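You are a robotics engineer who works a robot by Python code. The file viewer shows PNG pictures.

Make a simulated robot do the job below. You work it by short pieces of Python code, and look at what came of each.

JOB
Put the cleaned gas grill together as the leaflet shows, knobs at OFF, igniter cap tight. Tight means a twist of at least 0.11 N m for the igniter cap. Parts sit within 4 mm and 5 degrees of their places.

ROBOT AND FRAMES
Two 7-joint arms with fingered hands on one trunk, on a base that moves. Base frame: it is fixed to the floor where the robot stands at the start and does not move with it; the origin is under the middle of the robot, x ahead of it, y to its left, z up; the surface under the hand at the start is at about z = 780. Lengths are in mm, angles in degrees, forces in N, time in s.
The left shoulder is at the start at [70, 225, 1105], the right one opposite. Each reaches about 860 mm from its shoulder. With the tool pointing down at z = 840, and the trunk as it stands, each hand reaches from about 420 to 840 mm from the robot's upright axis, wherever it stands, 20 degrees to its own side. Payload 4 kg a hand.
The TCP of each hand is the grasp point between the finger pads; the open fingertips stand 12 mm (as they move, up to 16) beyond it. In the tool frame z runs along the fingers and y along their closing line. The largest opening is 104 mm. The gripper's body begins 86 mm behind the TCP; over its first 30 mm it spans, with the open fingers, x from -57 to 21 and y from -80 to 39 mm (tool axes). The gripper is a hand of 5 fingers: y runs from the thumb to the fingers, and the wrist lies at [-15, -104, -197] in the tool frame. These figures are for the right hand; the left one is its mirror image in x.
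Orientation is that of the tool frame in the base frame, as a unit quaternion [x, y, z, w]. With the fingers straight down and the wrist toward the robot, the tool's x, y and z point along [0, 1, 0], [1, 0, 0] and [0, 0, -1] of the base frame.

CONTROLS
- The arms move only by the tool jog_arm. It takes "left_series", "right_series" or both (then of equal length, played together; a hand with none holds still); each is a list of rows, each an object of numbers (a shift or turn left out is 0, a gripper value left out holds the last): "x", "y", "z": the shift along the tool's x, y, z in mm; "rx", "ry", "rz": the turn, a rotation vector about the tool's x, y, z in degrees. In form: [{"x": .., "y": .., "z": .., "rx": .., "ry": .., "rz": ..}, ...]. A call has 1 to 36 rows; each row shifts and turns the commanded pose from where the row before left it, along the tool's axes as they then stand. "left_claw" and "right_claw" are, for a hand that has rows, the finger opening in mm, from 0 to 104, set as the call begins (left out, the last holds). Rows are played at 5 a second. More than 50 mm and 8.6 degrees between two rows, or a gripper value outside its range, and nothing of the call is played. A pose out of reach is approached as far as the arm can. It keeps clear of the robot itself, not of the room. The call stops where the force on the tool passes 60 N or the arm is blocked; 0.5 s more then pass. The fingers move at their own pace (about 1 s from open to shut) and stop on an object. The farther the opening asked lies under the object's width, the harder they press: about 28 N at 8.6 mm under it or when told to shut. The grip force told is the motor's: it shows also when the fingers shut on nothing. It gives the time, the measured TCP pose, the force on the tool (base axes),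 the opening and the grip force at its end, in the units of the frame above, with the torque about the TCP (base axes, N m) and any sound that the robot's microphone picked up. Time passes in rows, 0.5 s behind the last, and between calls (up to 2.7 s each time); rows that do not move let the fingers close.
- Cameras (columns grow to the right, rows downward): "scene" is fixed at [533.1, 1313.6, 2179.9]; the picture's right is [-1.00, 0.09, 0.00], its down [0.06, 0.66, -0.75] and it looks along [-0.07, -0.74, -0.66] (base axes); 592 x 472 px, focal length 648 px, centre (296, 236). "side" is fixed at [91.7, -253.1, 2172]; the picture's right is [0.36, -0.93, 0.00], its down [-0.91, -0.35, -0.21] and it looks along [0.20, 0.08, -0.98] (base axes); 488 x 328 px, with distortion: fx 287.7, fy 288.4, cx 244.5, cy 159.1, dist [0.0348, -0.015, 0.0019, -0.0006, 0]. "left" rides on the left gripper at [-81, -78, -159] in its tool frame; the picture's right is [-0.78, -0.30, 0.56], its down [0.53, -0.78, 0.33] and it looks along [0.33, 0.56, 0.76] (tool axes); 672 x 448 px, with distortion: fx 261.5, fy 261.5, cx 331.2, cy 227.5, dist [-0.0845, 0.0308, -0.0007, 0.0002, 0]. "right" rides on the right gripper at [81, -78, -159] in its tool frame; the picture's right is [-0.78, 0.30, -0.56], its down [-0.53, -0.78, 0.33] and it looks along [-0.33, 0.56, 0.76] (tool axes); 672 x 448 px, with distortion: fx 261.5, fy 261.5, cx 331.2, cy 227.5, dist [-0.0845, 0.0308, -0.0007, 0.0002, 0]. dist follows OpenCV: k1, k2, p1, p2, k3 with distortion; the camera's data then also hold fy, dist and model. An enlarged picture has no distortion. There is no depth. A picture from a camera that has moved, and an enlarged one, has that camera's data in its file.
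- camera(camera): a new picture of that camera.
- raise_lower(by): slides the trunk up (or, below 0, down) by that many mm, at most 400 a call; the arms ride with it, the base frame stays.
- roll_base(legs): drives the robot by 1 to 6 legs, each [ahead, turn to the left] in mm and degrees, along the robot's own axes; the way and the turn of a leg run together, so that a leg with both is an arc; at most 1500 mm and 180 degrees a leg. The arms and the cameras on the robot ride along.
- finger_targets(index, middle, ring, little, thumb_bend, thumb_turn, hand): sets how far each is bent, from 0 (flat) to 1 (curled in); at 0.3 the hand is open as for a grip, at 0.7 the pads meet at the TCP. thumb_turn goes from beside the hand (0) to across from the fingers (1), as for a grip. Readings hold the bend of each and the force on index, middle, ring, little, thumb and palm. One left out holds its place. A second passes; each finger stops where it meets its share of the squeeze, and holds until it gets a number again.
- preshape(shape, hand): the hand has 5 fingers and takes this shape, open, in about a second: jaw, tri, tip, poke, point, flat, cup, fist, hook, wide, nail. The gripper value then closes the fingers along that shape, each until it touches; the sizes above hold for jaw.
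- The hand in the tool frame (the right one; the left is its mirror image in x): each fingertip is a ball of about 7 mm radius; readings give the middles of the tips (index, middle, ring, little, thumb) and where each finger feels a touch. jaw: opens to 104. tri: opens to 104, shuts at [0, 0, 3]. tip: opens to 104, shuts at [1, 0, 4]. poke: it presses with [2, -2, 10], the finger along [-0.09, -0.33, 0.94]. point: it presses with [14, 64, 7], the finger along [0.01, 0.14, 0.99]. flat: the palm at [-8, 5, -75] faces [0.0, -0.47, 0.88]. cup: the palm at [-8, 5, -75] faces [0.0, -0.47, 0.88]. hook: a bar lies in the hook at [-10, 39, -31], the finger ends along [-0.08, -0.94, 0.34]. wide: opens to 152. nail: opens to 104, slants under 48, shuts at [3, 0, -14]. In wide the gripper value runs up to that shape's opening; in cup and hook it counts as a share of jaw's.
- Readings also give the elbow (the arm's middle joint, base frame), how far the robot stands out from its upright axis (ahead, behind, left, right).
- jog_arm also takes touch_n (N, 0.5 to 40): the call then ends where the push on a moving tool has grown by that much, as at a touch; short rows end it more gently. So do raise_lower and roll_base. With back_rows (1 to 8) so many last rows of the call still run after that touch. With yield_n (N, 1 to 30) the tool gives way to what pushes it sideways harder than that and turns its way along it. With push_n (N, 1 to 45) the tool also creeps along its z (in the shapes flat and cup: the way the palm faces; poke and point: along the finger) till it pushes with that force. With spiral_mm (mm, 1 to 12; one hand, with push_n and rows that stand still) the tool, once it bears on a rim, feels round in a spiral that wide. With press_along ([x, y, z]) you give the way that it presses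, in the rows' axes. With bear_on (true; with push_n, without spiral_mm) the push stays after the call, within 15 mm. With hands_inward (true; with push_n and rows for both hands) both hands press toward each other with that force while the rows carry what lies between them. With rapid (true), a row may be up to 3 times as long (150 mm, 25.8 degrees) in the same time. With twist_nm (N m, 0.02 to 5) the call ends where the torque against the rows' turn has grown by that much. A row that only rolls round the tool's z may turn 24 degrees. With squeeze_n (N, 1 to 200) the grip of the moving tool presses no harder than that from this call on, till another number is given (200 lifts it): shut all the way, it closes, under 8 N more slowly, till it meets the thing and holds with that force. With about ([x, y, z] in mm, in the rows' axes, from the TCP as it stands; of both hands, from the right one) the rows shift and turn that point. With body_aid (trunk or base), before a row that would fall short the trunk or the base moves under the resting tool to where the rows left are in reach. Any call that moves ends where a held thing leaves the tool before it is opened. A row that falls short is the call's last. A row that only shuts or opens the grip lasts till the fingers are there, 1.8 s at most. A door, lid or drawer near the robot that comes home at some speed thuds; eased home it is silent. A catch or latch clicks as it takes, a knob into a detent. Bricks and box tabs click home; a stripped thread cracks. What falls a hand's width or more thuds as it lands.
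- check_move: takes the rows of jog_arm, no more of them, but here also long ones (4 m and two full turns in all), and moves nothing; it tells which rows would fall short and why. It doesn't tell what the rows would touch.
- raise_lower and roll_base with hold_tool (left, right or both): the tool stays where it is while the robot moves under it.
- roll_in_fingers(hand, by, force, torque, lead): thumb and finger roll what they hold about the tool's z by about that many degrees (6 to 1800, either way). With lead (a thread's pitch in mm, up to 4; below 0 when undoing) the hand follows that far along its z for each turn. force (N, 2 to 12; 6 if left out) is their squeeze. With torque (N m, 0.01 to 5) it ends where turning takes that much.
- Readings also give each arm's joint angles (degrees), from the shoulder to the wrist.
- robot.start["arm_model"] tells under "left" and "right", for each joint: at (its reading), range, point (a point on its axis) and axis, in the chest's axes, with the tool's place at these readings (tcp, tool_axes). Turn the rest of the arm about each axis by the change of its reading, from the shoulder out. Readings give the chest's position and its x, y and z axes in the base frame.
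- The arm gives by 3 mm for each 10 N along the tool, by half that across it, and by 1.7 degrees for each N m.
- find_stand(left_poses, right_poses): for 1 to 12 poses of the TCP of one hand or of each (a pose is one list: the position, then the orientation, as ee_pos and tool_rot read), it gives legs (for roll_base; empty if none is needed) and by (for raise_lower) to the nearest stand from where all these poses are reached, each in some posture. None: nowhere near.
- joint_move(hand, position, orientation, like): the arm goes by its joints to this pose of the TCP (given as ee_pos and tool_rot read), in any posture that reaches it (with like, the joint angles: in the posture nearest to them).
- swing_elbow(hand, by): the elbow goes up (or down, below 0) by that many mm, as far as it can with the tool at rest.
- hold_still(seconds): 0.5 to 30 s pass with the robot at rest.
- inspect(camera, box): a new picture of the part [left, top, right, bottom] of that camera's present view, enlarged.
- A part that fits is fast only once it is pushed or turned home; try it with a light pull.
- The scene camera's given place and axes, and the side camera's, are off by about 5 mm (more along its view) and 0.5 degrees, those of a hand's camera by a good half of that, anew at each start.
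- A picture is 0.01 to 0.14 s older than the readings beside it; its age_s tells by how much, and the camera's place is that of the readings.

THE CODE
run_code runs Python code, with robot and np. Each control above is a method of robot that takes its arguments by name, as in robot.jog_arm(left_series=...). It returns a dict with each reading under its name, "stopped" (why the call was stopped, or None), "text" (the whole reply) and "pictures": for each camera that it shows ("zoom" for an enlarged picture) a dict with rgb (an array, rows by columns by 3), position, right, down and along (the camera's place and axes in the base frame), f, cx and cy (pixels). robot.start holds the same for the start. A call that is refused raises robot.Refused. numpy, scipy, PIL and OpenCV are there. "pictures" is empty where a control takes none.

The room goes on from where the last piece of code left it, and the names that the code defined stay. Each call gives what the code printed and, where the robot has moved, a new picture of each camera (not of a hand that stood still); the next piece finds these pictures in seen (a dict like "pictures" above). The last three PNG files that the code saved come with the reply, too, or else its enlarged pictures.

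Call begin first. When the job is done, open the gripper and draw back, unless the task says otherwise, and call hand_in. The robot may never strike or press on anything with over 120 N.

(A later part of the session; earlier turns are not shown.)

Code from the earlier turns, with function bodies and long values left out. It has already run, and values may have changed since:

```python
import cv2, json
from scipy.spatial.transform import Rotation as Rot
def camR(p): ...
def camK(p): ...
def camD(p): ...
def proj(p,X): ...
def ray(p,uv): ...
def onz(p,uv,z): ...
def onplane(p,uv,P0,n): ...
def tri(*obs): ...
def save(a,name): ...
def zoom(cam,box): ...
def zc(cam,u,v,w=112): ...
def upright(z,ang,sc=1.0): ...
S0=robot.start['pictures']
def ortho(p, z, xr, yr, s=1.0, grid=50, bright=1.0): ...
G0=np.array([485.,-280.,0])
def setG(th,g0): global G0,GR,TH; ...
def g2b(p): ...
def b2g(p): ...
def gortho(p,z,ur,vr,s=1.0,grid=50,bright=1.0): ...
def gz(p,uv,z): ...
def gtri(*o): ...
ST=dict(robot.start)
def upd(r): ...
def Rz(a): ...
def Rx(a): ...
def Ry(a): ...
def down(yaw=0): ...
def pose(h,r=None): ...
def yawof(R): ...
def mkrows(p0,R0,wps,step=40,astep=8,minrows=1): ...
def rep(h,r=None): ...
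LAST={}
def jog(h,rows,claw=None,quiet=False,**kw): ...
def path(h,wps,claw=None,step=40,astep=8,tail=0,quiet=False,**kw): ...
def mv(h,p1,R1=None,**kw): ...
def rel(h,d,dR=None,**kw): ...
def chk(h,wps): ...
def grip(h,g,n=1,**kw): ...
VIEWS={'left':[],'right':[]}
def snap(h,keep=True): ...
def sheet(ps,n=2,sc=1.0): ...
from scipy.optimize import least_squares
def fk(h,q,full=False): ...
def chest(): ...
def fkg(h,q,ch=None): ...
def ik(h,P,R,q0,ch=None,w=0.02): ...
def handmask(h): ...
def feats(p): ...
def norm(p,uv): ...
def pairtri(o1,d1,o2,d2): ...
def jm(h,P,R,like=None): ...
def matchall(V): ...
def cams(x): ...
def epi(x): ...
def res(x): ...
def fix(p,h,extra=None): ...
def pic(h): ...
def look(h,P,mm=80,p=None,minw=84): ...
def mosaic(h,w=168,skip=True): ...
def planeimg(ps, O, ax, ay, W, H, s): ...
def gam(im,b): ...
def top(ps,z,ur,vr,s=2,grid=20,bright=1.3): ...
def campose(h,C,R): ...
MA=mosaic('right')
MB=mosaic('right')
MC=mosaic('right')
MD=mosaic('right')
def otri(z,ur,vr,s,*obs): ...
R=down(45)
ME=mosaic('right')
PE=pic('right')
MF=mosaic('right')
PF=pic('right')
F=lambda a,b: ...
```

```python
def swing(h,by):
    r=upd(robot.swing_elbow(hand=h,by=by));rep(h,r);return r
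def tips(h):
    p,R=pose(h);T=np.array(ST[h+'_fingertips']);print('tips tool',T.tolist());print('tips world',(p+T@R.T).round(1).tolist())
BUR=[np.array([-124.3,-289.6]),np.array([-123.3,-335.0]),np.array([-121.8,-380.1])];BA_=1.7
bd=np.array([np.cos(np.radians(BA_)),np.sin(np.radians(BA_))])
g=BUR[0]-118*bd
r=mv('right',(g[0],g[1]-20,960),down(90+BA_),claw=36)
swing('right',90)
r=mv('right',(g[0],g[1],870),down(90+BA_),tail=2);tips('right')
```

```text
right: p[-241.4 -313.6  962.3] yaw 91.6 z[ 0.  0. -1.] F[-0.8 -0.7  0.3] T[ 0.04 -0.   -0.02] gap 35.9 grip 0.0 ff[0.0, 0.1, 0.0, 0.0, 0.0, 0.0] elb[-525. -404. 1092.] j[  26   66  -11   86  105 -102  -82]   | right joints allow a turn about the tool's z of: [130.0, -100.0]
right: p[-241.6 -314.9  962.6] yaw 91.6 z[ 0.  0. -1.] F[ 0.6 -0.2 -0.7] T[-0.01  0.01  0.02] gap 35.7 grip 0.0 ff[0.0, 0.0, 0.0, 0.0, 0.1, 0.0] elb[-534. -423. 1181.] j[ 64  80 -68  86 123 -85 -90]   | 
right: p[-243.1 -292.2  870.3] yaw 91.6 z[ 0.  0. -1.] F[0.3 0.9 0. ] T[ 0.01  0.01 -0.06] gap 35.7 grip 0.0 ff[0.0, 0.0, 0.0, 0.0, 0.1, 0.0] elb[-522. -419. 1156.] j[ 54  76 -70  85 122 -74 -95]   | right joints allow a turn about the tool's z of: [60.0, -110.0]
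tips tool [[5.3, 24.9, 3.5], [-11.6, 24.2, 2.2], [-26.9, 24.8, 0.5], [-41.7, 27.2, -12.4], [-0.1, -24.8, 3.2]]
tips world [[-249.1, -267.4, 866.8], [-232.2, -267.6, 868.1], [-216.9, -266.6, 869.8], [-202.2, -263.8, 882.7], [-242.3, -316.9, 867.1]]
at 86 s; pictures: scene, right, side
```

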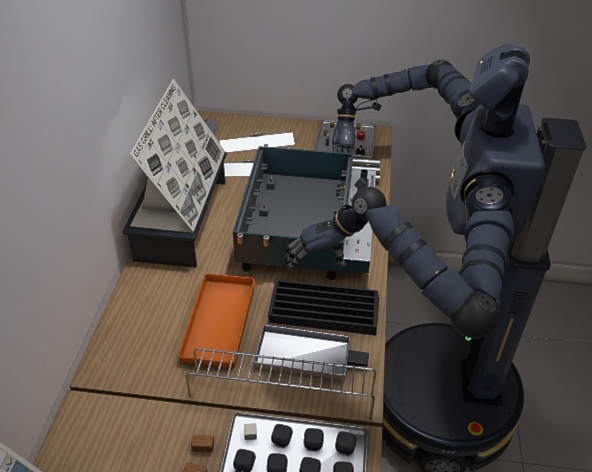

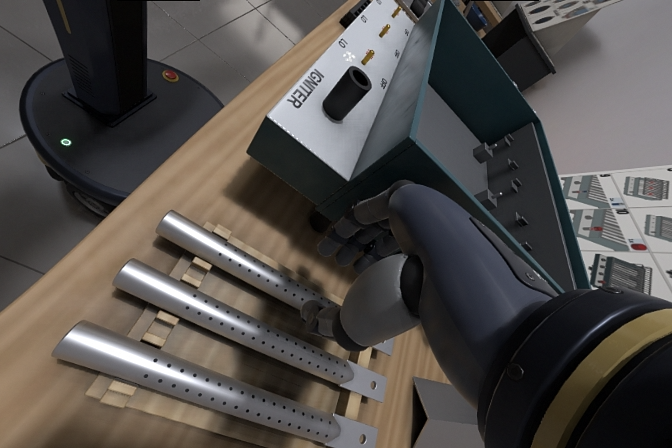

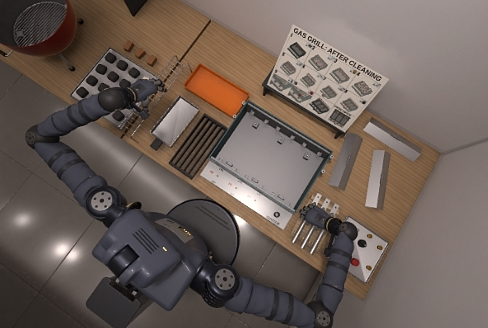

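```python
r=mv('right',(g[0],g[1],813),down(90+BA_),step=8,touch_n=5,tail=2)
if not r['stopped']:
    r=grip('right',0,n=2,squeeze_n=20);tips('right')
```

```text
right: p[-243.4 -294.6  810. ] yaw 91.6 z[ 0.  0. -1.] F[0.8 0.7 0. ] T[-0.02 -0.   -0.04] gap 35.7 grip 0.0 ff[0.0, 0.0, 0.0, 0.0, 0.3, 0.0] elb[-508. -413. 1136.] j[  51   72  -75   79  123  -68 -101]   | right joints allow a turn about the tool's z of: [50.0, -100.0]
right: p[-243.7 -293.1  809.9] yaw 91.8 z[ 0.  0. -1.] F[-1.5 -1.6 -0.8] T[-0.01  0.03  0.11] gap 18.1 grip 19.3 ff[8.3, 5.0, 3.1, 0.0, 17.8, 0.1] elb[-510. -407. 1137.] j[  51   72  -75   79  123  -68 -101]   | right joints allow a turn about the tool's z of: [50.0, -100.0]
tips tool [[5.1, 16.4, 3.1], [-12.2, 14.1, 3.1], [-28.0, 14.8, -0.5], [-42.7, 12.6, -12.4], [-0.1, -15.5, 2.2]]
tips world [[-249.3, -276.9, 806.8], [-232.0, -278.6, 806.8], [-216.2, -277.4, 810.4], [-201.4, -279.2, 822.3], [-243.1, -308.6, 807.7]]
at 91 s; pictures: scene, right, side
```

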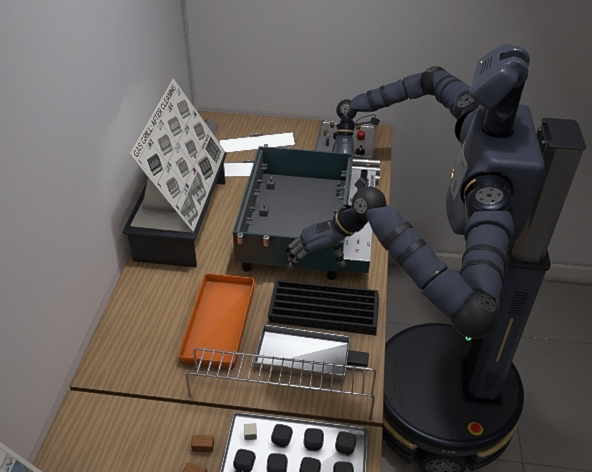

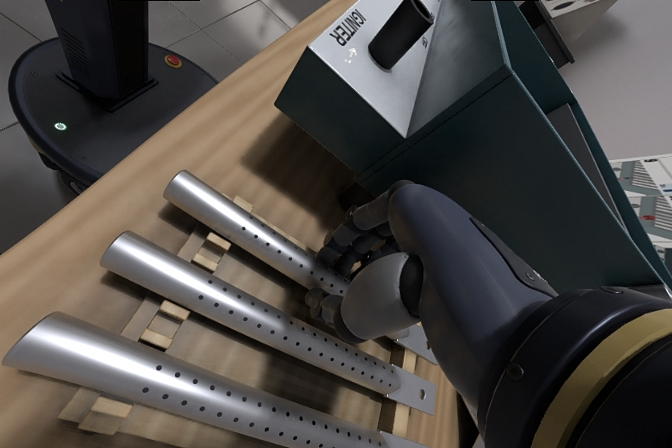

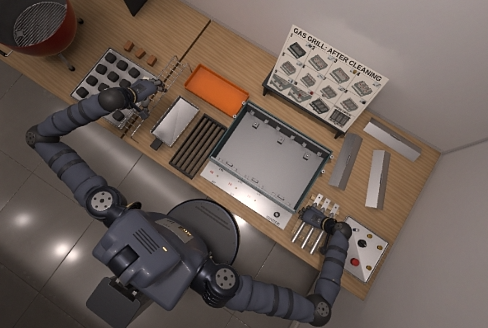

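```python
EST={}
def mpose(h,r=None):
    r=r or ST
    return b2g(r[h+'_ee_pos']), GR.T@Rot.from_quat(r[h+'_tool_rot']).as_matrix()
def reset(h=None):
    for k in([h] if h else ['left','right']): p,R=mpose(k);EST[k]=[p,R,1.0]
reset()
def pose(h,r=None): return EST[h][0].copy(),EST[h][1].copy()
INN=[]
def jog(h,rows,claw=None,quiet=False,**kw):
    r=None
    for i in range(0,len(rows),36):
        a={h+'_series':rows[i:i+36]}
        if claw is not None: a[h+'_claw']=claw
        r=upd(robot.jog_arm(**a,**kw));LAST.update(r['pictures'])
        p,R,var=EST[h];dist=0
        for w in rows[i:i+36]:
            d=np.array([w.get(k,0) for k in'xyz'],float);p=p+R@d;dist+=np.linalg.norm(d)
            R=R@Rot.from_rotvec(np.radians([w.get(k,0) for k in('rx','ry','rz')])).as_matrix()
        pm,Rm=mpose(h,r);e=pm-p;er=Rot.from_matrix(Rm@R.T).as_rotvec()
        special=r['stopped'] or 'out of reach' in r['text'] or any(k in kw for k in('push_n','yield_n','about','body_aid','back_rows'))
        if special or np.linalg.norm(e)>4.5 or np.degrees(np.linalg.norm(er))>1.2: EST[h]=[pm,Rm,1.0]
        else:
            var+=0.03+(dist/300)**2;k=var/(var+1);EST[h]=[p+k*e,Rot.from_rotvec(k*er).as_matrix()@R,var*(1-k)]
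        INN.append((h,dist,e.round(1),np.degrees(er).round(2),bool(special)))
        if r['stopped']: break
    if not quiet or r['stopped']: rep(h,r)
    return r
def rep(h,r=None):
    r=r or ST;p,R=pose(h);pm,_=mpose(h,r)
    ex=[l for l in r.get('text','').split('\n') if not l.startswith(('left_','right_','t:','trunk','robot x','stands','chest','left joints allow','right joints allow'))]
    print(f"{h}: p{p.round(1)} (d{(pm-p).round(1)}) yaw {yawof(R):.1f} z{R[:,2].round(3)} F{(np.array(r[h+'_ft_force'])@GR).round(1)} T{(np.array(r[h+'_wrist_torque'])@GR).round(2)} gap {r[h+'_finger_gap']} grip {r[h+'_grip_force']} ff{r[h+'_finger forces']} elb{b2g(r[h+'_elbow']).round(0)} j{np.round(r[h+'_joint angles']).astype(int)}", ('| STOP: '+r['stopped']) if r.get('stopped') else '', '|',' ; '.join(ex))
def swing(h,by):
    r=upd(robot.swing_elbow(hand=h,by=by));reset(h);rep(h,r);return r
def jm(h,P,R,like=None):
    a=dict(hand=h,position=[float(x) for x in g2b(P)],orientation=[float(x) for x in Rot.from_matrix(GR@R).as_quat()])
    if like is not None: a['like']=[float(x) for x in like]
    r=upd(robot.joint_move(**a));reset(h);rep(h,r);return r
def base(legs,**kw):
    r=upd(robot.roll_base(legs=legs,**kw));reset();c,C=chest();print('chest',c.round(0),'heading',round(np.degrees(np.arctan2(C[1,0],C[0,0])),1),r['stopped']);return r
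def trunk(by,**kw):
    r=upd(robot.raise_lower(by=by,**kw));reset();print('chest',chest()[0].round(0),r['stopped']);return r
def shape(h,s):
    r=upd(robot.preshape(shape=s,hand=h));rep(h,r);return r
def zoomrel(h,P,mm=80,minw=84):
    # enlarged picture of a point given in the tool frame
    p,R=mpose(h);return look(h,p+R@np.array(P,float),mm,minw=minw)
# camera in the tool frame (fixed)
def toolcam(h,z):
    q=dict(z);Rn=np.mean([camR(p)@p['tR'] for p in VIEWS[h]],0);Rn=Rot.from_matrix(Rn.T).as_matrix()
    pn=np.mean([p['tR'].T@(p['position']-p['tp']) for p in VIEWS[h]],0)
    q['position']=pn;q['right'],q['down'],q['along']=Rn[:,0],Rn[:,1],Rn[:,2];return fix(q,h)
print(toolcam('right',PE)['position'],toolcam('left',PE)['position'])
z0=zoom('right',[140,150,380,310]);GP=mpose('right')
r=rel('right',(0,0,30),step=8);r=rel('right',(0,0,170),step=30,tail=2)
z1=zoom('right',[140,150,380,310])
save(sheet([z0,z1],2),'a.png');print(INN)
```

```text
[  79.5   -74.92 -160.13] [ -81.18  -75.53 -160.02]
right: p[-244.1 -292.8  840. ] (d[-0.4  0.3  0.1]) yaw 91.8 z[ 0.  0. -1.] F[-0.1 -0.3 -1.7] T[-0.06  0.02  0.01] gap 18.1 grip 20.0 ff[10.4, 4.7, 2.1, 0.0, 17.1, 0.0] elb[-517. -412. 1146.] j[ 53  74 -73  82 122 -71 -98]  | 
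right: p[-243.  -293.6 1010.3] (d[ 1.3 -0.9  0.3]) yaw 91.8 z[ 0.  0. -1.] F[-0.7 -0.5 -0.3] T[-0.    0.01  0.02] gap 18.0 grip 19.5 ff[9.9, 5.1, 2.7, 0.0, 17.9, 0.0] elb[-533. -422. 1185.] j[ 66  80 -62  90 123 -90 -82]  | 
[('right', np.float64(30.0), array([-0.9,  0.6,  0.2]), array([0., 0., 0.]), False), ('right', np.float64(170.0), array([ 2.4, -1.6,  0.6]), array([0., 0., 0.]), False)]
at 95 s; pictures: scene, right, side, a.png
```

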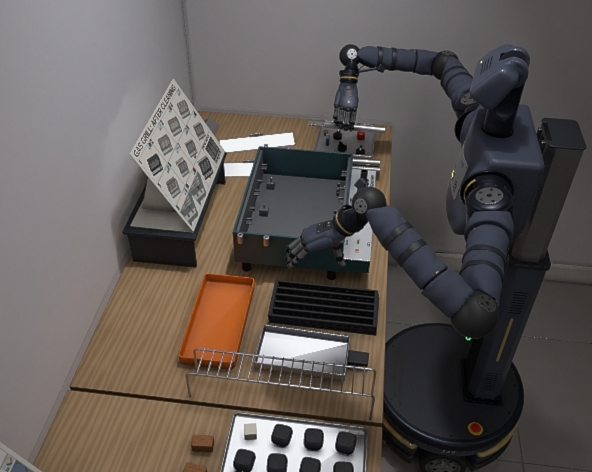

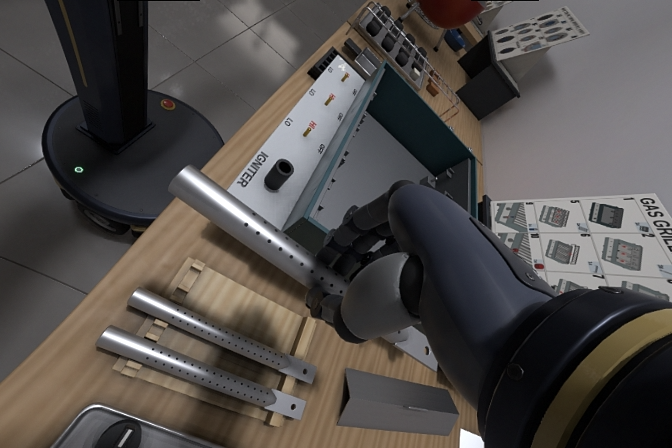

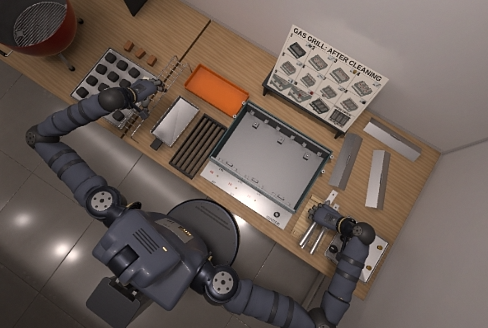

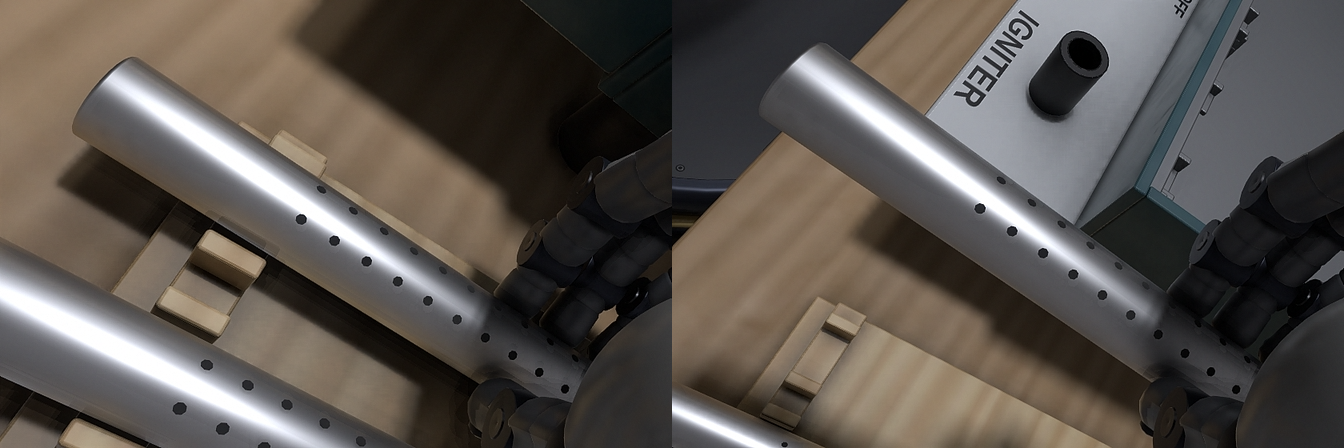

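```python
z2=zoom('right',[370,310,482,385]);z1=zoom('right',[160,150,340,290])
save(gam(z2['rgb'],1.3),'a.png');save(z1['rgb'],'b.png')
```

```text
at 95 s; pictures: a.png, b.png
```

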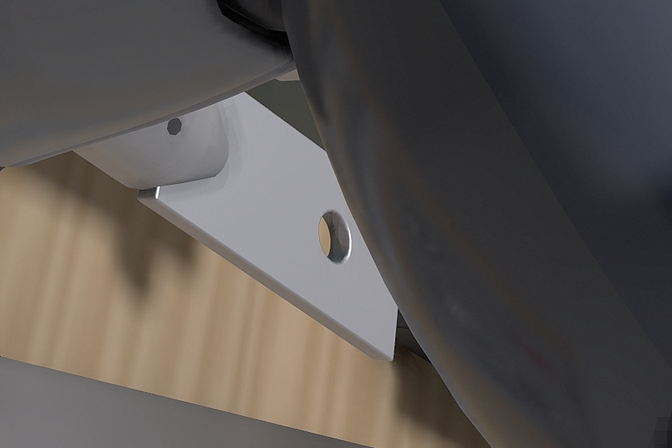

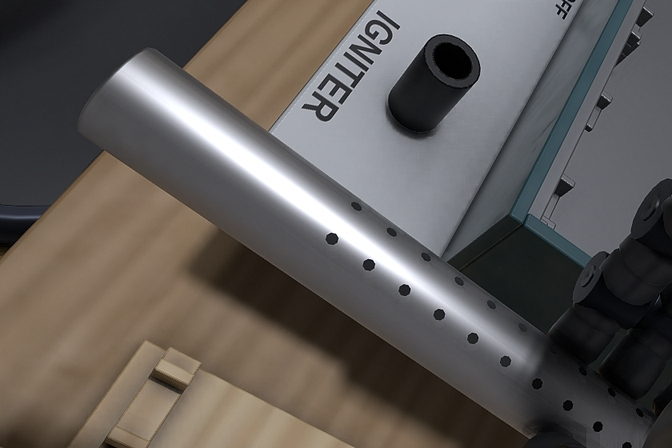

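```python
def pnp(obs,p0,R0,sp=5,sr=5,pix=1.5):
    # obs: (camera, model point, pixel); returns pose (p,R) in the cameras' frame
    def f(x):
        R=Rot.from_rotvec(np.radians(x[3:])).as_matrix()@R0;p=p0+x[:3]
        return np.r_[np.concatenate([(proj(c,p+R@np.array(m,float))[0]-np.array(uv))/pix for c,m,uv in obs]),x[:3]/sp,x[3:]/sr]
    s=least_squares(f,np.zeros(6));x=s.x
    print('pnp shift',x.round(2),'rms px',(np.sqrt(np.mean(f(x)[:-6]**2))*pix).round(2),'sd',np.sqrt(np.diag(np.linalg.inv(s.jac.T@s.jac))).round(2))
    return p0+x[:3],Rot.from_rotvec(np.radians(x[3:])).as_matrix()@R0
def port(k,s): return (-45.3-k*8.87,4.7*s,9.0)
t1=toolcam('right',z1);t2=toolcam('right',z2)
obs=[(t2,(0,0,0),(334,237)),(t2,(16.3,-11.4,0),(393,355)),(t2,port(0,-1),(175,127)),(t1,port(16,-1),(332,239)),(t1,port(15,-1),(369,265)),(t1,port(14,-1),(404,290)),(t1,port(13,-1),(439,314)),(t1,port(11,-1),(505,361)),(t1,port(9,-1),(568,405)),(t1,port(16,1),(356,206)),(t1,port(15,1),(392,232)),(t1,port(13,1),(459,281))]
pg,Rg=GP;p0=Rg.T@(np.array([*BUR[0],812])-pg);R0=Rg.T@Rz(BA_);print(p0)
OP,OR=pnp(obs,p0,R0);print(OP,OR)
def toolfor(P,R,OP,OR):
    Rt=R@OR.T;return np.array(P,float)-Rt@OP,Rt
P,R=toolfor((0,140,870.5),np.eye(3),OP,OR);print(P,yawof(R),R[:,2])
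```

```text
[-119.45   -0.29   -2.1 ]
pnp shift [ 0.44 -9.51  2.85 -0.11 -0.19  4.56] rms px 0.72 sd [0.2  0.16 0.24 1.26 0.27 0.15]
[-119.02   -9.8     0.75] [[-1.   -0.08  0.  ]
 [-0.08  1.   -0.  ]
 [-0.   -0.   -1.  ]]
[-119.42  140.06  871.65] 94.68091101833869 [-0. -0. -1.]
at 95 s; pictures: none, as the robot has not moved
```

```python
r=mv('right',P+[0,0,140],R,step=35,tail=1)
r=mv('right',P+[0,0,30],R,step=12,touch_n=5,tail=2)
z2=zoom('right',[370,300,482,375]);z1=zoom('right',[160,150,340,290])
save(gam(z2['rgb'],1.3),'a.png');save(z1['rgb'],'b.png');print(INN[-2:])
```

```text
right: p[-119.2  140.  1012.5] (d[ 0.1 -0.   0.3]) yaw 94.5 z[-0.01 -0.   -1.  ] F[-0.9  0.5 -1.8] T[ 0.01 -0.05 -0.01] gap 18.0 grip 19.7 ff[9.9, 5.2, 2.8, 0.0, 17.9, 0.0] elb[-288. -200. 1165.] j[ 81  20 -75  76 104 -72 -42]  | 
right: p[-119.6  141.   900.9] (d[-0.2  1.1 -0.8]) yaw 94.9 z[-0.01 -0.   -1.  ] F[-0.1 -0.1 -0.7] T[-0.04 -0.02 -0.03] gap 17.5 grip 20.5 ff[8.7, 5.3, 2.3, 0.0, 16.3, 0.0] elb[-302. -195. 1106.] j[ 72  19 -79  73 100 -64 -50]  | 
[('right', np.float64(450.89206923047254), array([ 0.4, -0.1,  1.2]), array([-0.04,  0.13, -0.21]), False), ('right', np.float64(110.84609351972689), array([-0.4,  2.1, -1.5]), array([-0.06,  0.25,  0.36]), False)]
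at 103 s; pictures: scene, right, side, a.png, b.png
```

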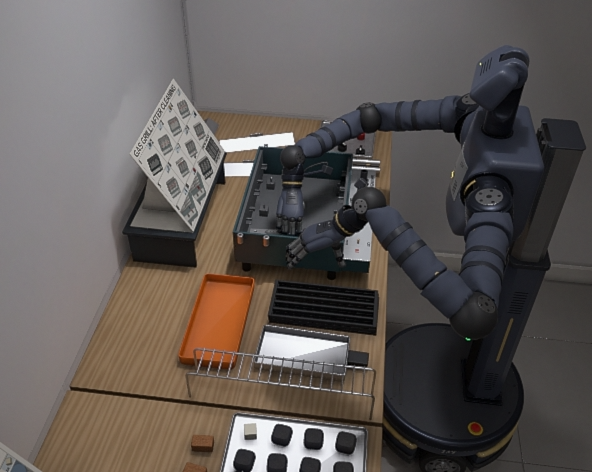

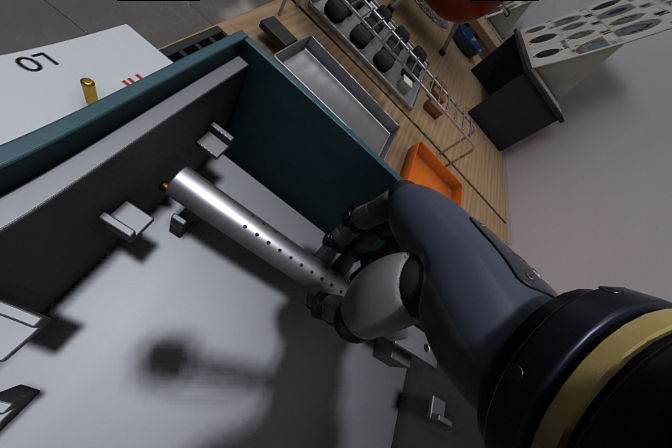

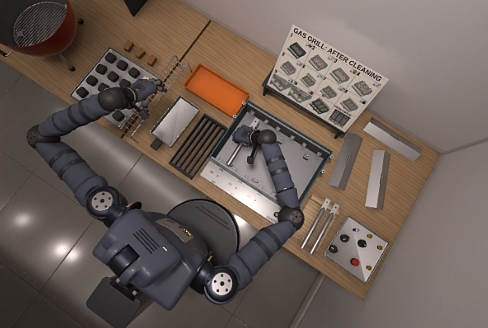

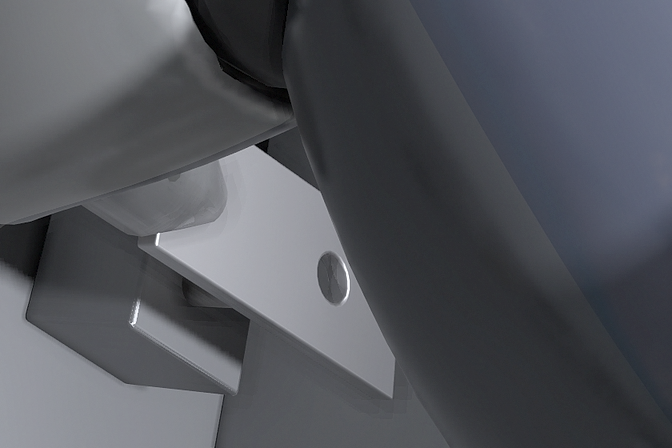

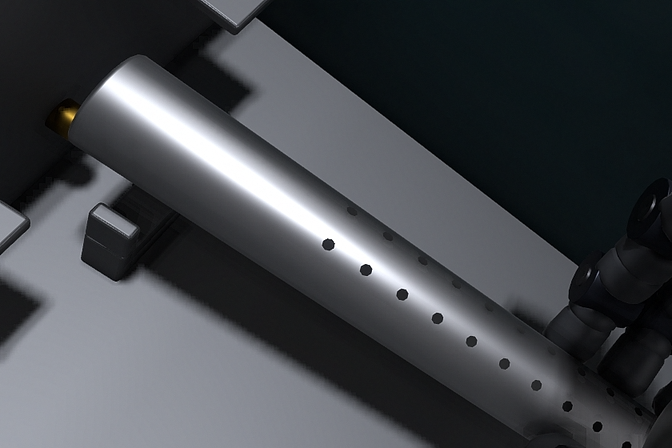

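```python
t1=toolcam('right',z1);t2=toolcam('right',z2)
obs=[(t2,(0,0,0),(334,277)),(t2,(16.3,-11.4,0),(393,396)),(t1,port(16,-1),(328,244)),(t1,port(15,-1),(366,270)),(t1,port(14,-1),(402,294)),(t1,port(13,-1),(437,318)),(t1,port(11,-1),(504,364)),(t1,port(9,-1),(567,407)),(t1,port(16,1),(352,211)),(t1,port(15,1),(388,236))]
OP,OR=pnp(obs,OP,OR);print(OP)
def objw(h,m,meas=False):
    p,R=mpose(h) if meas else pose(h);return p+R@(OP+OR@np.array(m,float))
for me in(0,1): print('hole',objw('right',(0,0,0),me),'end',objw('right',(-236,0,-1),me))
w2=fix(z2,'right');w1=fix(z1,'right')
print('block corners',gz(w2,(132,322),868.5),gz(w2,(238,392),868.5),'ear',gz(w1,(114,220),873.5),'noz',gz(w1,(62,118),870.5))
def mark(p,pts,b=1.3):
    im=np.ascontiguousarray(gam(p['rgb'],b))
    for x in proj(p,g2b(np.array(pts,float))): cv2.drawMarker(im,(int(x[0]),int(x[1])),(255,0,0),cv2.MARKER_CROSS,9,1)
    return im
```

```text
pnp shift [-0.03  2.5   0.55  0.42  0.34 -1.31] rms px 0.38 sd [0.24 0.17 0.3  1.49 0.33 0.18]
[-119.04   -7.3     1.31]
hole [ -0.39 143.82 898.96] end [-236.31  137.71  899.75]
hole [ -0.62 145.29 897.88] end [-236.52  138.41  899.2 ]
block corners [-12.08 131.49 868.5 ] [ 14.1  131.45 868.5 ] ear [-224.92  128.15  873.5 ] noz [-247.6   141.93  870.5 ]
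at 103 s; pictures: none, as the robot has not moved
```

```python
r=rel('right',(1.1,0.5,-8),Rz(-1.46),step=4,tail=1)
r=rel('right',(0,0,-23),step=2.5,touch_n=3,tail=1)
print('hole',objw('right',(0,0,0)),'end',objw('right',(-236,0,-1)))
z2=zoom('right',[370,300,482,375]);z1=zoom('right',[140,130,320,270])
save(gam(z2['rgb'],1.3),'a.png');save(gam(z1['rgb'],1.3),'b.png')
```

```text
right: p[-118.8  141.5  893.3] (d[-0.5 -0.   0.8]) yaw 93.4 z[-0.01 -0.   -1.  ] F[ 1.5 -1.2 -0.8] T[ 0.01 -0.02  0.01] gap 17.7 grip 20.2 ff[8.9, 5.6, 2.3, 0.0, 16.7, 0.0] elb[-305. -196. 1105.] j[ 71  20 -79  73  98 -62 -48]  | 
right: p[-119.1  140.4  882.9] (d[0. 0. 0.]) yaw 93.4 z[-0.01 -0.   -1.  ] F[-0.6 -0.2 -1.4] T[-0.01 -0.09  0.02] gap 17.8 grip 19.7 ff[8.4, 6.3, 3.5, 0.0, 17.8, 0.0] elb[-306. -193. 1098.] j[ 70  19 -79  73  98 -62 -49] | STOP: stopped in row 6 (right hand): the force on the tool changed by as much as was asked; the commanded pose now lies on the row's line, as far along as the tool got | stopped in row 6 (right hand): the force on the tool changed by as much as was asked; the commanded pose now lies on the row's line, as far along as the tool got
hole [  0.2  140.27 880.88] end [-235.8   140.01  881.8 ]
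at 106 s; pictures: scene, right, side, a.png, b.png
```

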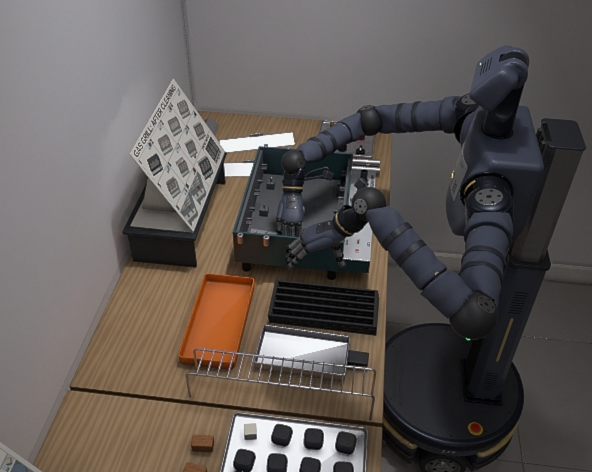

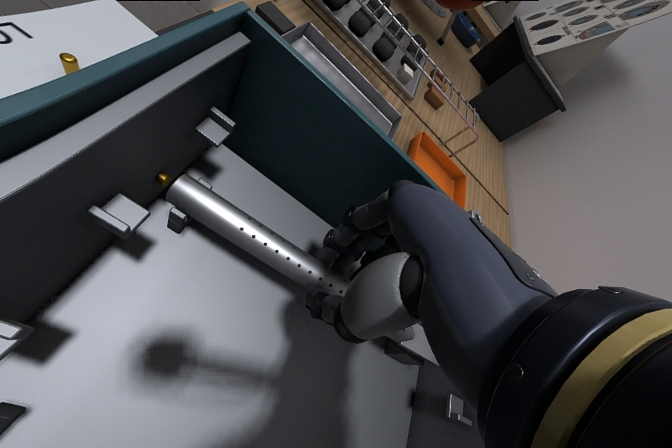

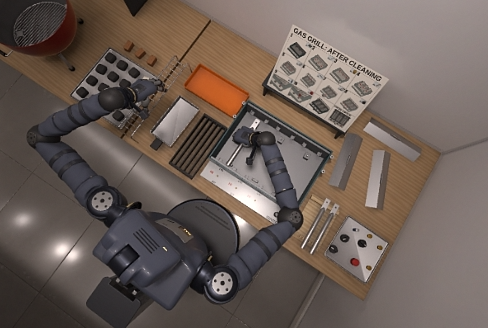

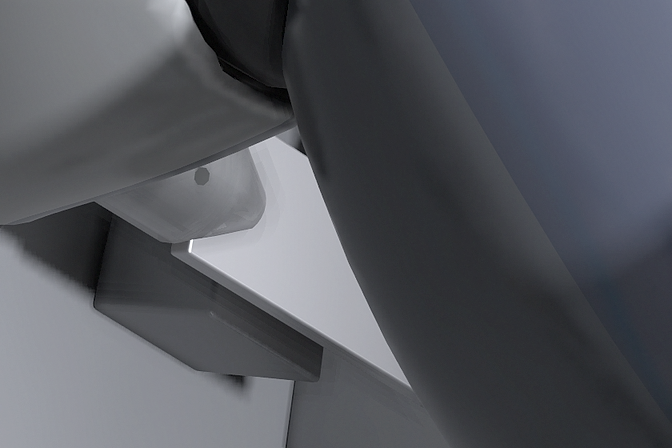

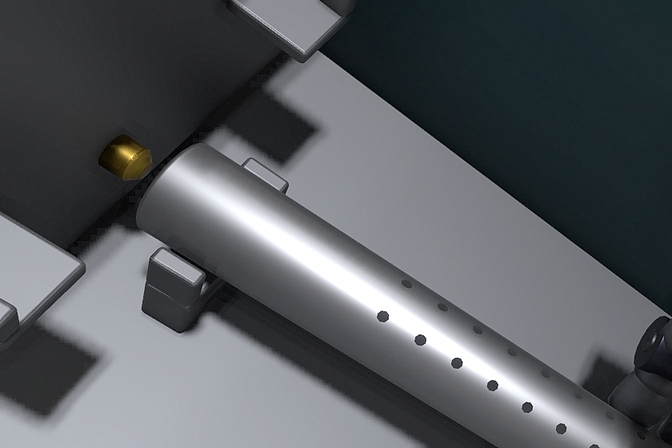

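```python
z=look('left',(-10,140,882),70);save(gam(z['rgb'],1.3),'a.png')
uv=proj(S0['side'],g2b((0,140,882)))[0];z3=zc('side',uv[0]-4,uv[1]+3,60);save(z3['rgb'],'b.png')
print(gz(z,(336,224),885))
```

```text
[-10.99 142.43 885.  ]
at 106 s; pictures: a.png, b.png
```

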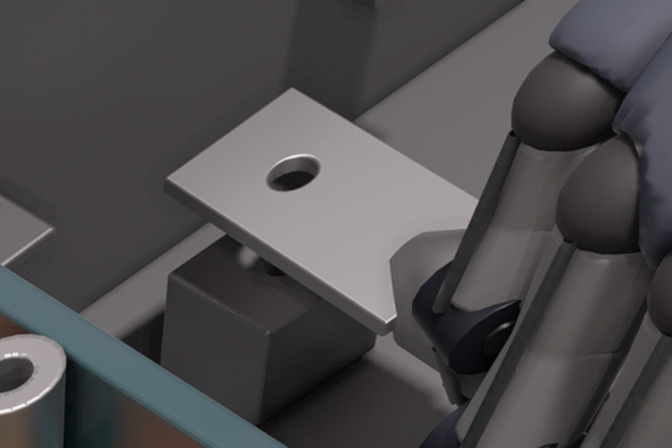

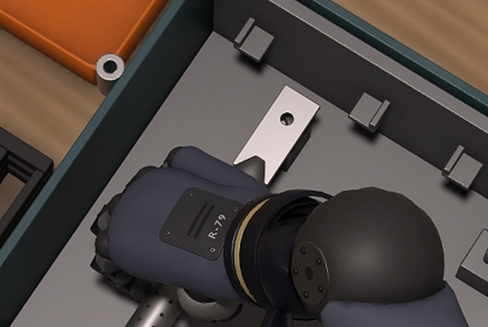

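```python
w2=fix(z2,'right');w1=fix(z1,'right')
print('block L-front, L-rear',gz(z,(268,333),868.5),gz(z,(169,276),868.5))
for zz in(886,888,890,892): print(zz,'hole',gz(z,(293,172),zz),'corners',gz(z,(165,179),zz),gz(z,(292,88),zz))
print('R cam: block corner',gz(w2,(214,315),868.5),gz(w2,(322,347),868.5),'ear',gz(w1,(177,265),873.5))
obs=[(w2,port(0,-1),(202,176)),(w1,port(16,-1),(383,316)),(w1,port(15,-1),(420,340)),(w1,port(13,-1),(492,385)),(w1,port(11,-1),(561,428)),(w1,port(16,1),(406,284)),(w1,port(15,1),(442,307)),(z,(0,0,0),(293,172)),(z,(16.3,11.4,0),(165,179)),(z,(16.3,-11.4,0),(292,88))]
pw,Rw=pnp(obs,g2b((0,140,888)),GR,pix=3);print(b2g(pw),b2g(pw+Rw@np.array([-236,0,-1])))
```

```text
block L-front, L-rear [-12.03 153.86 868.5 ] [ 13.59 154.25 868.5 ]
886 hole [  4.33 138.88 886.  ] corners [ 21.34 150.51 886.  ] [ 21.46 126.34 886.  ]
888 hole [  2.85 140.2  888.  ] corners [ 19.77 151.77 888.  ] [ 19.89 127.72 888.  ]
890 hole [  1.37 141.51 890.  ] corners [ 18.2  153.02 890.  ] [ 18.32 129.1  890.  ]
892 hole [ -0.11 142.83 892.  ] corners [ 16.64 154.28 892.  ] [ 16.76 130.47 892.  ]
R cam: block corner [ -9.57 129.86 868.5 ] [ 15.65 135.09 868.5 ] ear [-225.15  127.25  873.5 ]
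pnp shift [ 0.46  1.68  2.54  1.5  -3.95  0.49] rms px 3.6 sd [0.28 0.35 0.52 1.92 0.62 0.28]
[  0.1  141.74 890.54] [-235.38  140.06  874.92]
at 106 s; pictures: none, as the robot has not moved
```

```python
zA=z
R=down(0);r=mv('left',campose('left',(-20,250,1190),R),R,tail=3,step=30)
zB=look('left',(-5,140,882),60);save(gam(zB['rgb'],1.3),'a.png')
```

```text
left: p[  58.3  331.1 1029.8] (d[ 0.2  0.  -0.5]) yaw -0.0 z[ 0.  0. -1.] F[-1.  -0.6  0. ] T[-0.    0.02 -0.01] gap 103.9 grip 0.1 ff[0.1, 0.1, 0.0, 0.0, 0.0, 0.1] elb[-307.  495. 1160.] j[ 78  30 -64  68  52 -73  34]  |
at 108 s; pictures: scene, left, side, a.png
```

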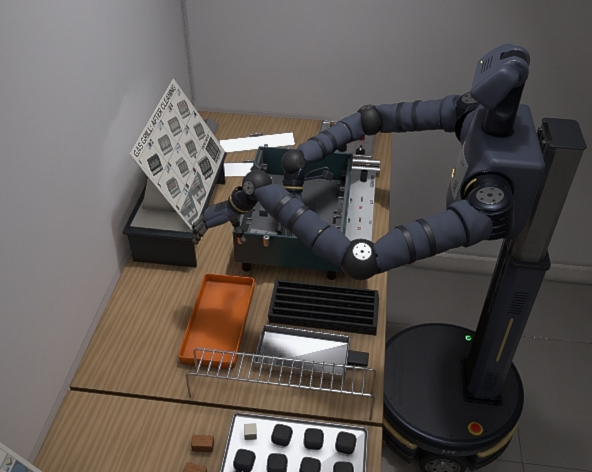

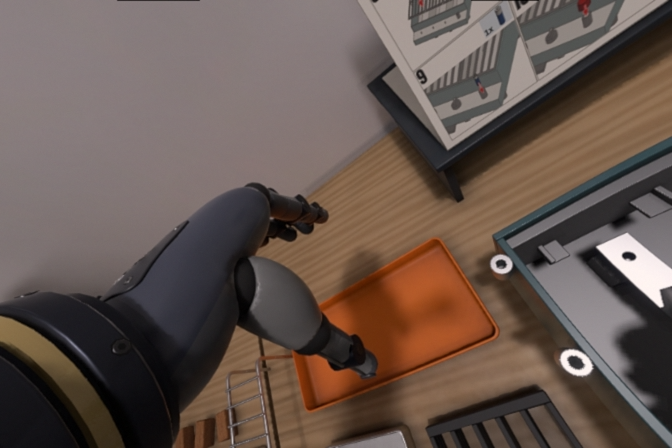

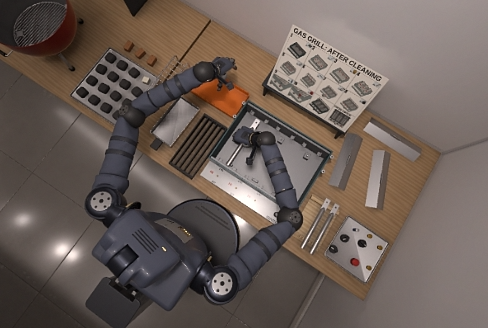

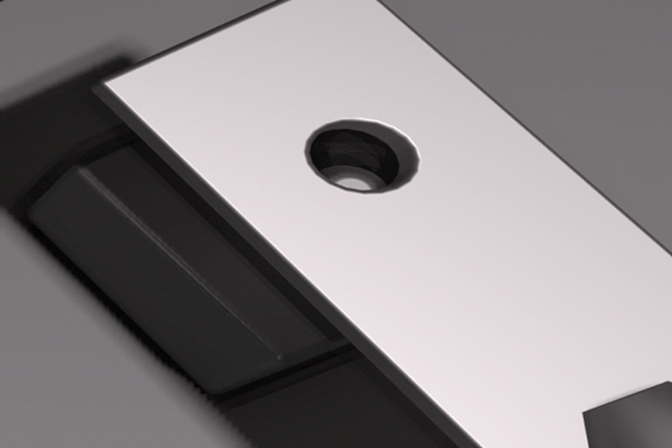

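```python
print(gtri((zA,(293,172)),(zB,(362,156))),gtri((zA,(165,179)),(zB,(103,84))))
print('block',gtri((zA,(268,333)),(zB,(282,358))),gtri((zA,(169,276)),(zB,(82,168))))
print('block at 868.5',gz(zB,(282,358),868.5),gz(zB,(82,168),868.5))
for zz in (888,890,892): print('hole',gz(zB,(362,156),zz),'pin',gz(zB,(355,185),zz-4))
```

```text
(array([  2.54, 140.15, 888.37]), [0.3, 0.3]) (array([ 19.11, 151.79, 888.72]), [0.4, 0.4])
block (array([-11.18, 152.74, 867.13]), [0.3, 0.3]) (array([ 14.53, 152.86, 867.05]), [0.5, 0.5])
block at 868.5 [-11.32 152.88 868.5 ] [ 14.18 152.81 868.5 ]
hole [  2.46 139.74 888.  ] pin [  0.5  140.79 884.  ]
hole [  2.32 140.48 890.  ] pin [  0.37 141.5  886.  ]
hole [  2.18 141.21 892.  ] pin [  0.24 142.22 888.  ]
at 108 s; pictures: none, as the robot has not moved
```

```python
r=rel('right',(-2,1,0),tail=1)
r=rel('right',(0,0,-13),step=2,touch_n=4,tail=1)
zB=look('left',(-5,140,875),60);save(gam(zB['rgb'],1.3),'a.png')
z1=zoom('right',[140,130,320,270]);save(gam(z1['rgb'],1.3),'b.png')
```

```text
right: p[-121.3  141.7  883. ] (d[-0.2  0.3  0.1]) yaw 93.4 z[-0.01 -0.   -1.  ] F[-0.4 -0.8  0.3] T[ 0.02 -0.08  0.03] gap 17.8 grip 19.8 ff[9.0, 5.5, 3.3, 0.0, 17.8, 0.0] elb[-305. -192. 1102.] j[ 70  19 -79  73  98 -61 -49]  | 
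right: p[-121.1  141.8  881. ] (d[0. 0. 0.]) yaw 93.4 z[-0.01 -0.   -1.  ] F[ 0.   0.  -1.1] T[ 0.   -0.02  0.03] gap 17.8 grip 19.4 ff[9.4, 5.6, 3.1, 0.1, 17.8, 0.0] elb[-308. -193. 1100.] j[ 69  19 -79  73  98 -61 -49] | STOP: stopped in row 3 (right hand): the force on the tool changed by as much as was asked; the commanded pose now lies on the row's line, as far along as the tool got | stopped in row 3 (right hand): the force on the tool changed by as much as was asked; the commanded pose now lies on the row's line, as far along as the tool got
at 110 s; pictures: scene, side, a.png, b.png
```

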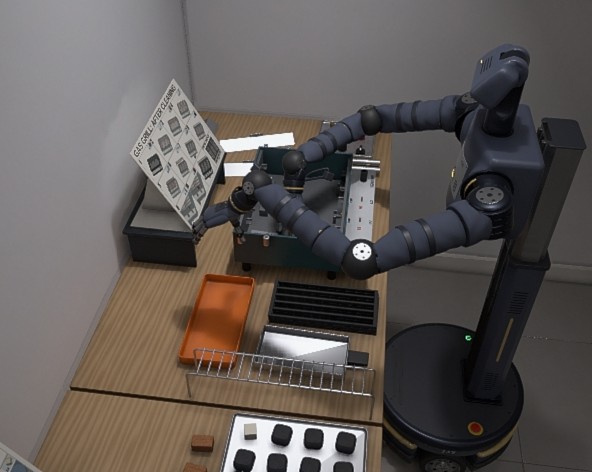

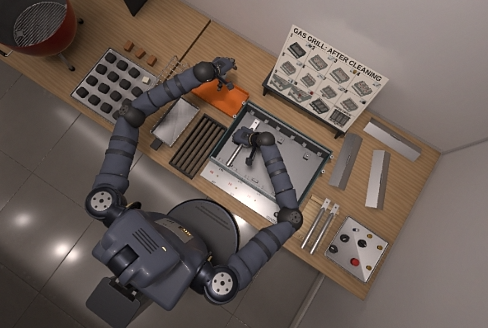

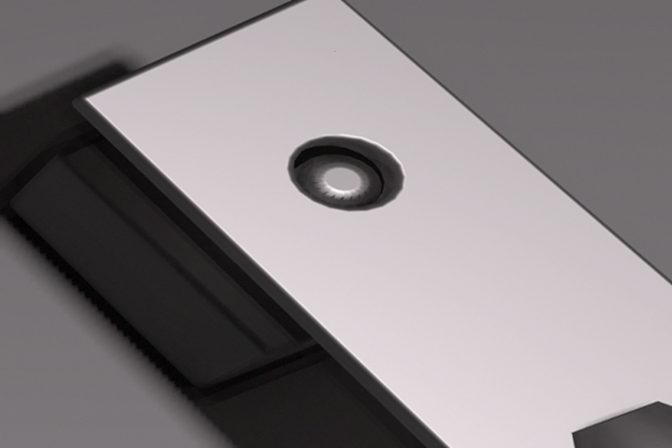

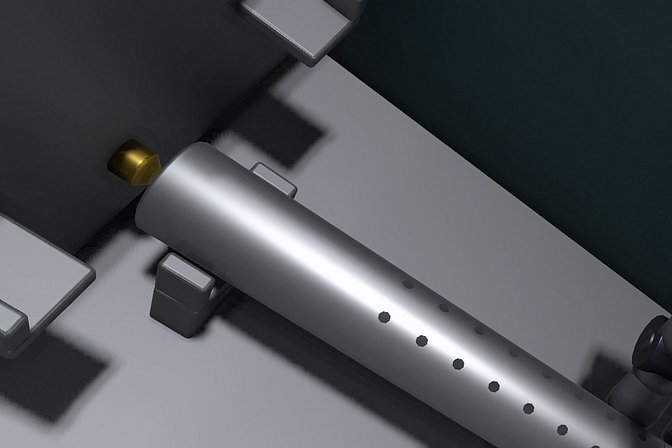

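```python
r=rel('right',(0,0,-9),Ry(3.5),step=1.5,touch_n=7,tail=1)
if not r['stopped']: r=rel('right',(0,0,-5),step=1.5,touch_n=6,tail=1)
zB=look('left',(-5,140,875),60);save(gam(zB['rgb'],1.3),'a.png')
z1=zoom('right',[140,130,320,270]);save(gam(z1['rgb'],1.3),'b.png')
print(gz(zB,(336,224),871))
```

```text
right: p[-121.4  142.   873.8] (d[-0.3  0.1  1.8]) yaw 93.4 z[-0.07 -0.   -1.  ] F[-0.6 -0.5  1.3] T[ 0.02 -0.05 -0.01] gap 17.8 grip 19.6 ff[9.5, 5.5, 2.7, 0.1, 18.5, 0.1] elb[-303. -183. 1098.] j[ 69  18 -78  68 100 -64 -51]  | 
right: p[-121.4  142.4  875.4] (d[0. 0. 0.]) yaw 93.4 z[-0.07 -0.   -1.  ] F[-2.  -1.1  2. ] T[0.01 0.01 0.03] gap 18.4 grip 19.9 ff[9.8, 4.7, 2.8, 0.1, 18.5, 0.1] elb[-303. -180. 1097.] j[ 69  17 -78  68 100 -64 -52] | STOP: stopped in row 5 (right hand): the force on the tool changed by as much as was asked; the commanded pose now lies on the row's line, as far along as the tool got | stopped in row 5 (right hand): the force on the tool changed by as much as was asked; the commanded pose now lies on the row's line, as far along as the tool got
[ -3.09 140.59 871.  ]
at 114 s; pictures: scene, right, side, a.png, b.png
```

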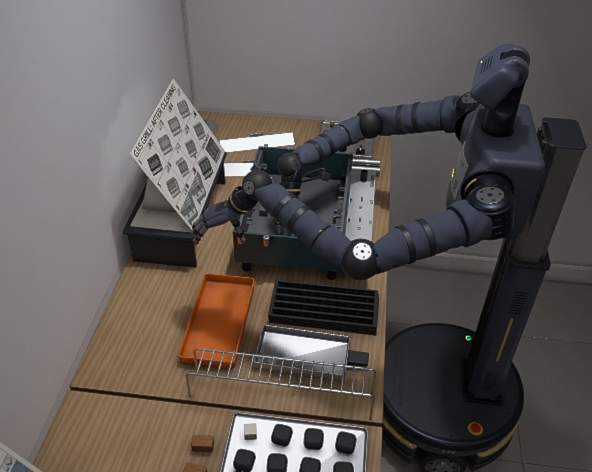

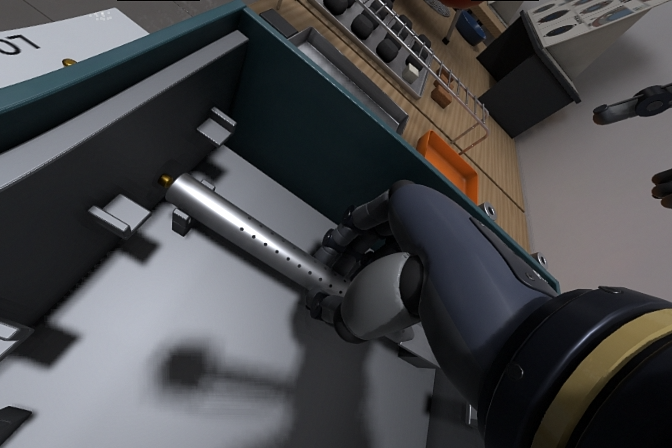

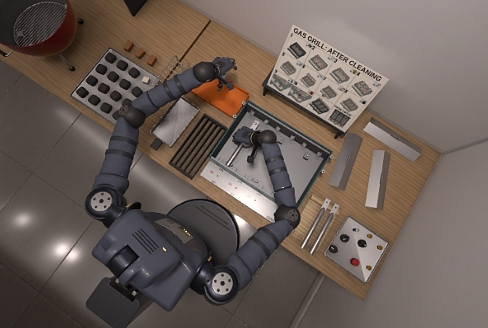

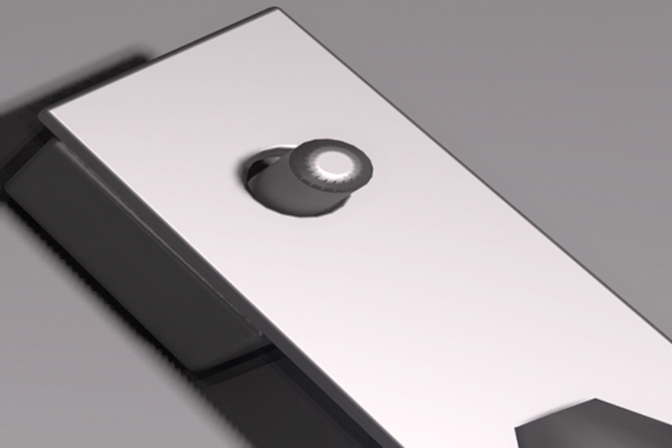

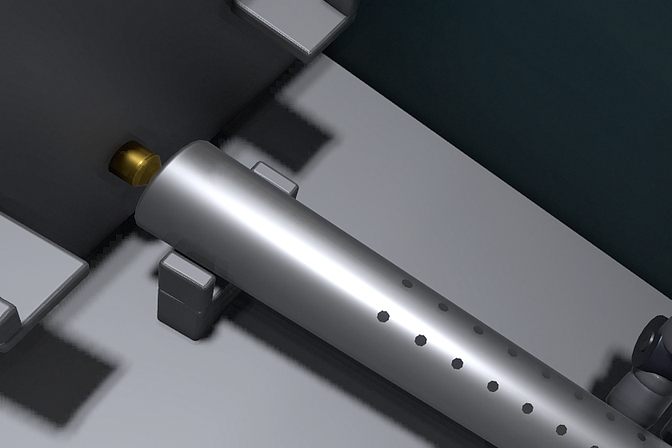

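```python
r=grip('right',36,n=3)
r=rel('right',(0,0,40),step=10,quiet=True);r=mv('right',(-130,100,1030),down(90),tail=2)
zB=look('left',(-5,140,875),60);save(gam(zB['rgb'],1.3),'a.png')
z1=look('right',(-215,140,870),90);save(gam(z1['rgb'],1.3),'b.png')
```

```text
right: p[-120.9  142.4  875. ] (d[ 0.5  0.1 -0.4]) yaw 93.4 z[-0.07 -0.   -1.  ] F[-0.2  0.5  0. ] T[-0.01  0.03  0.03] gap 35.3 grip 0.1 ff[0.0, 0.0, 0.0, 0.0, 0.0, 0.0] elb[-303. -180. 1097.] j[ 68  17 -78  68 100 -64 -52]  | 
right: p[-130.3   99.2 1030. ] (d[-0.5 -1.4 -0.1]) yaw 90.1 z[ 0.  0. -1.] F[-0.6 -0.   0.1] T[ 0.   -0.01  0.01] gap 35.3 grip 0.0 ff[0.2, 0.0, 0.0, 0.0, 0.0, 0.0] elb[-309. -240. 1163.] j[ 80  28 -72  86 102 -72 -37]  |
at 118 s; pictures: scene, right, side, a.png, b.png
```

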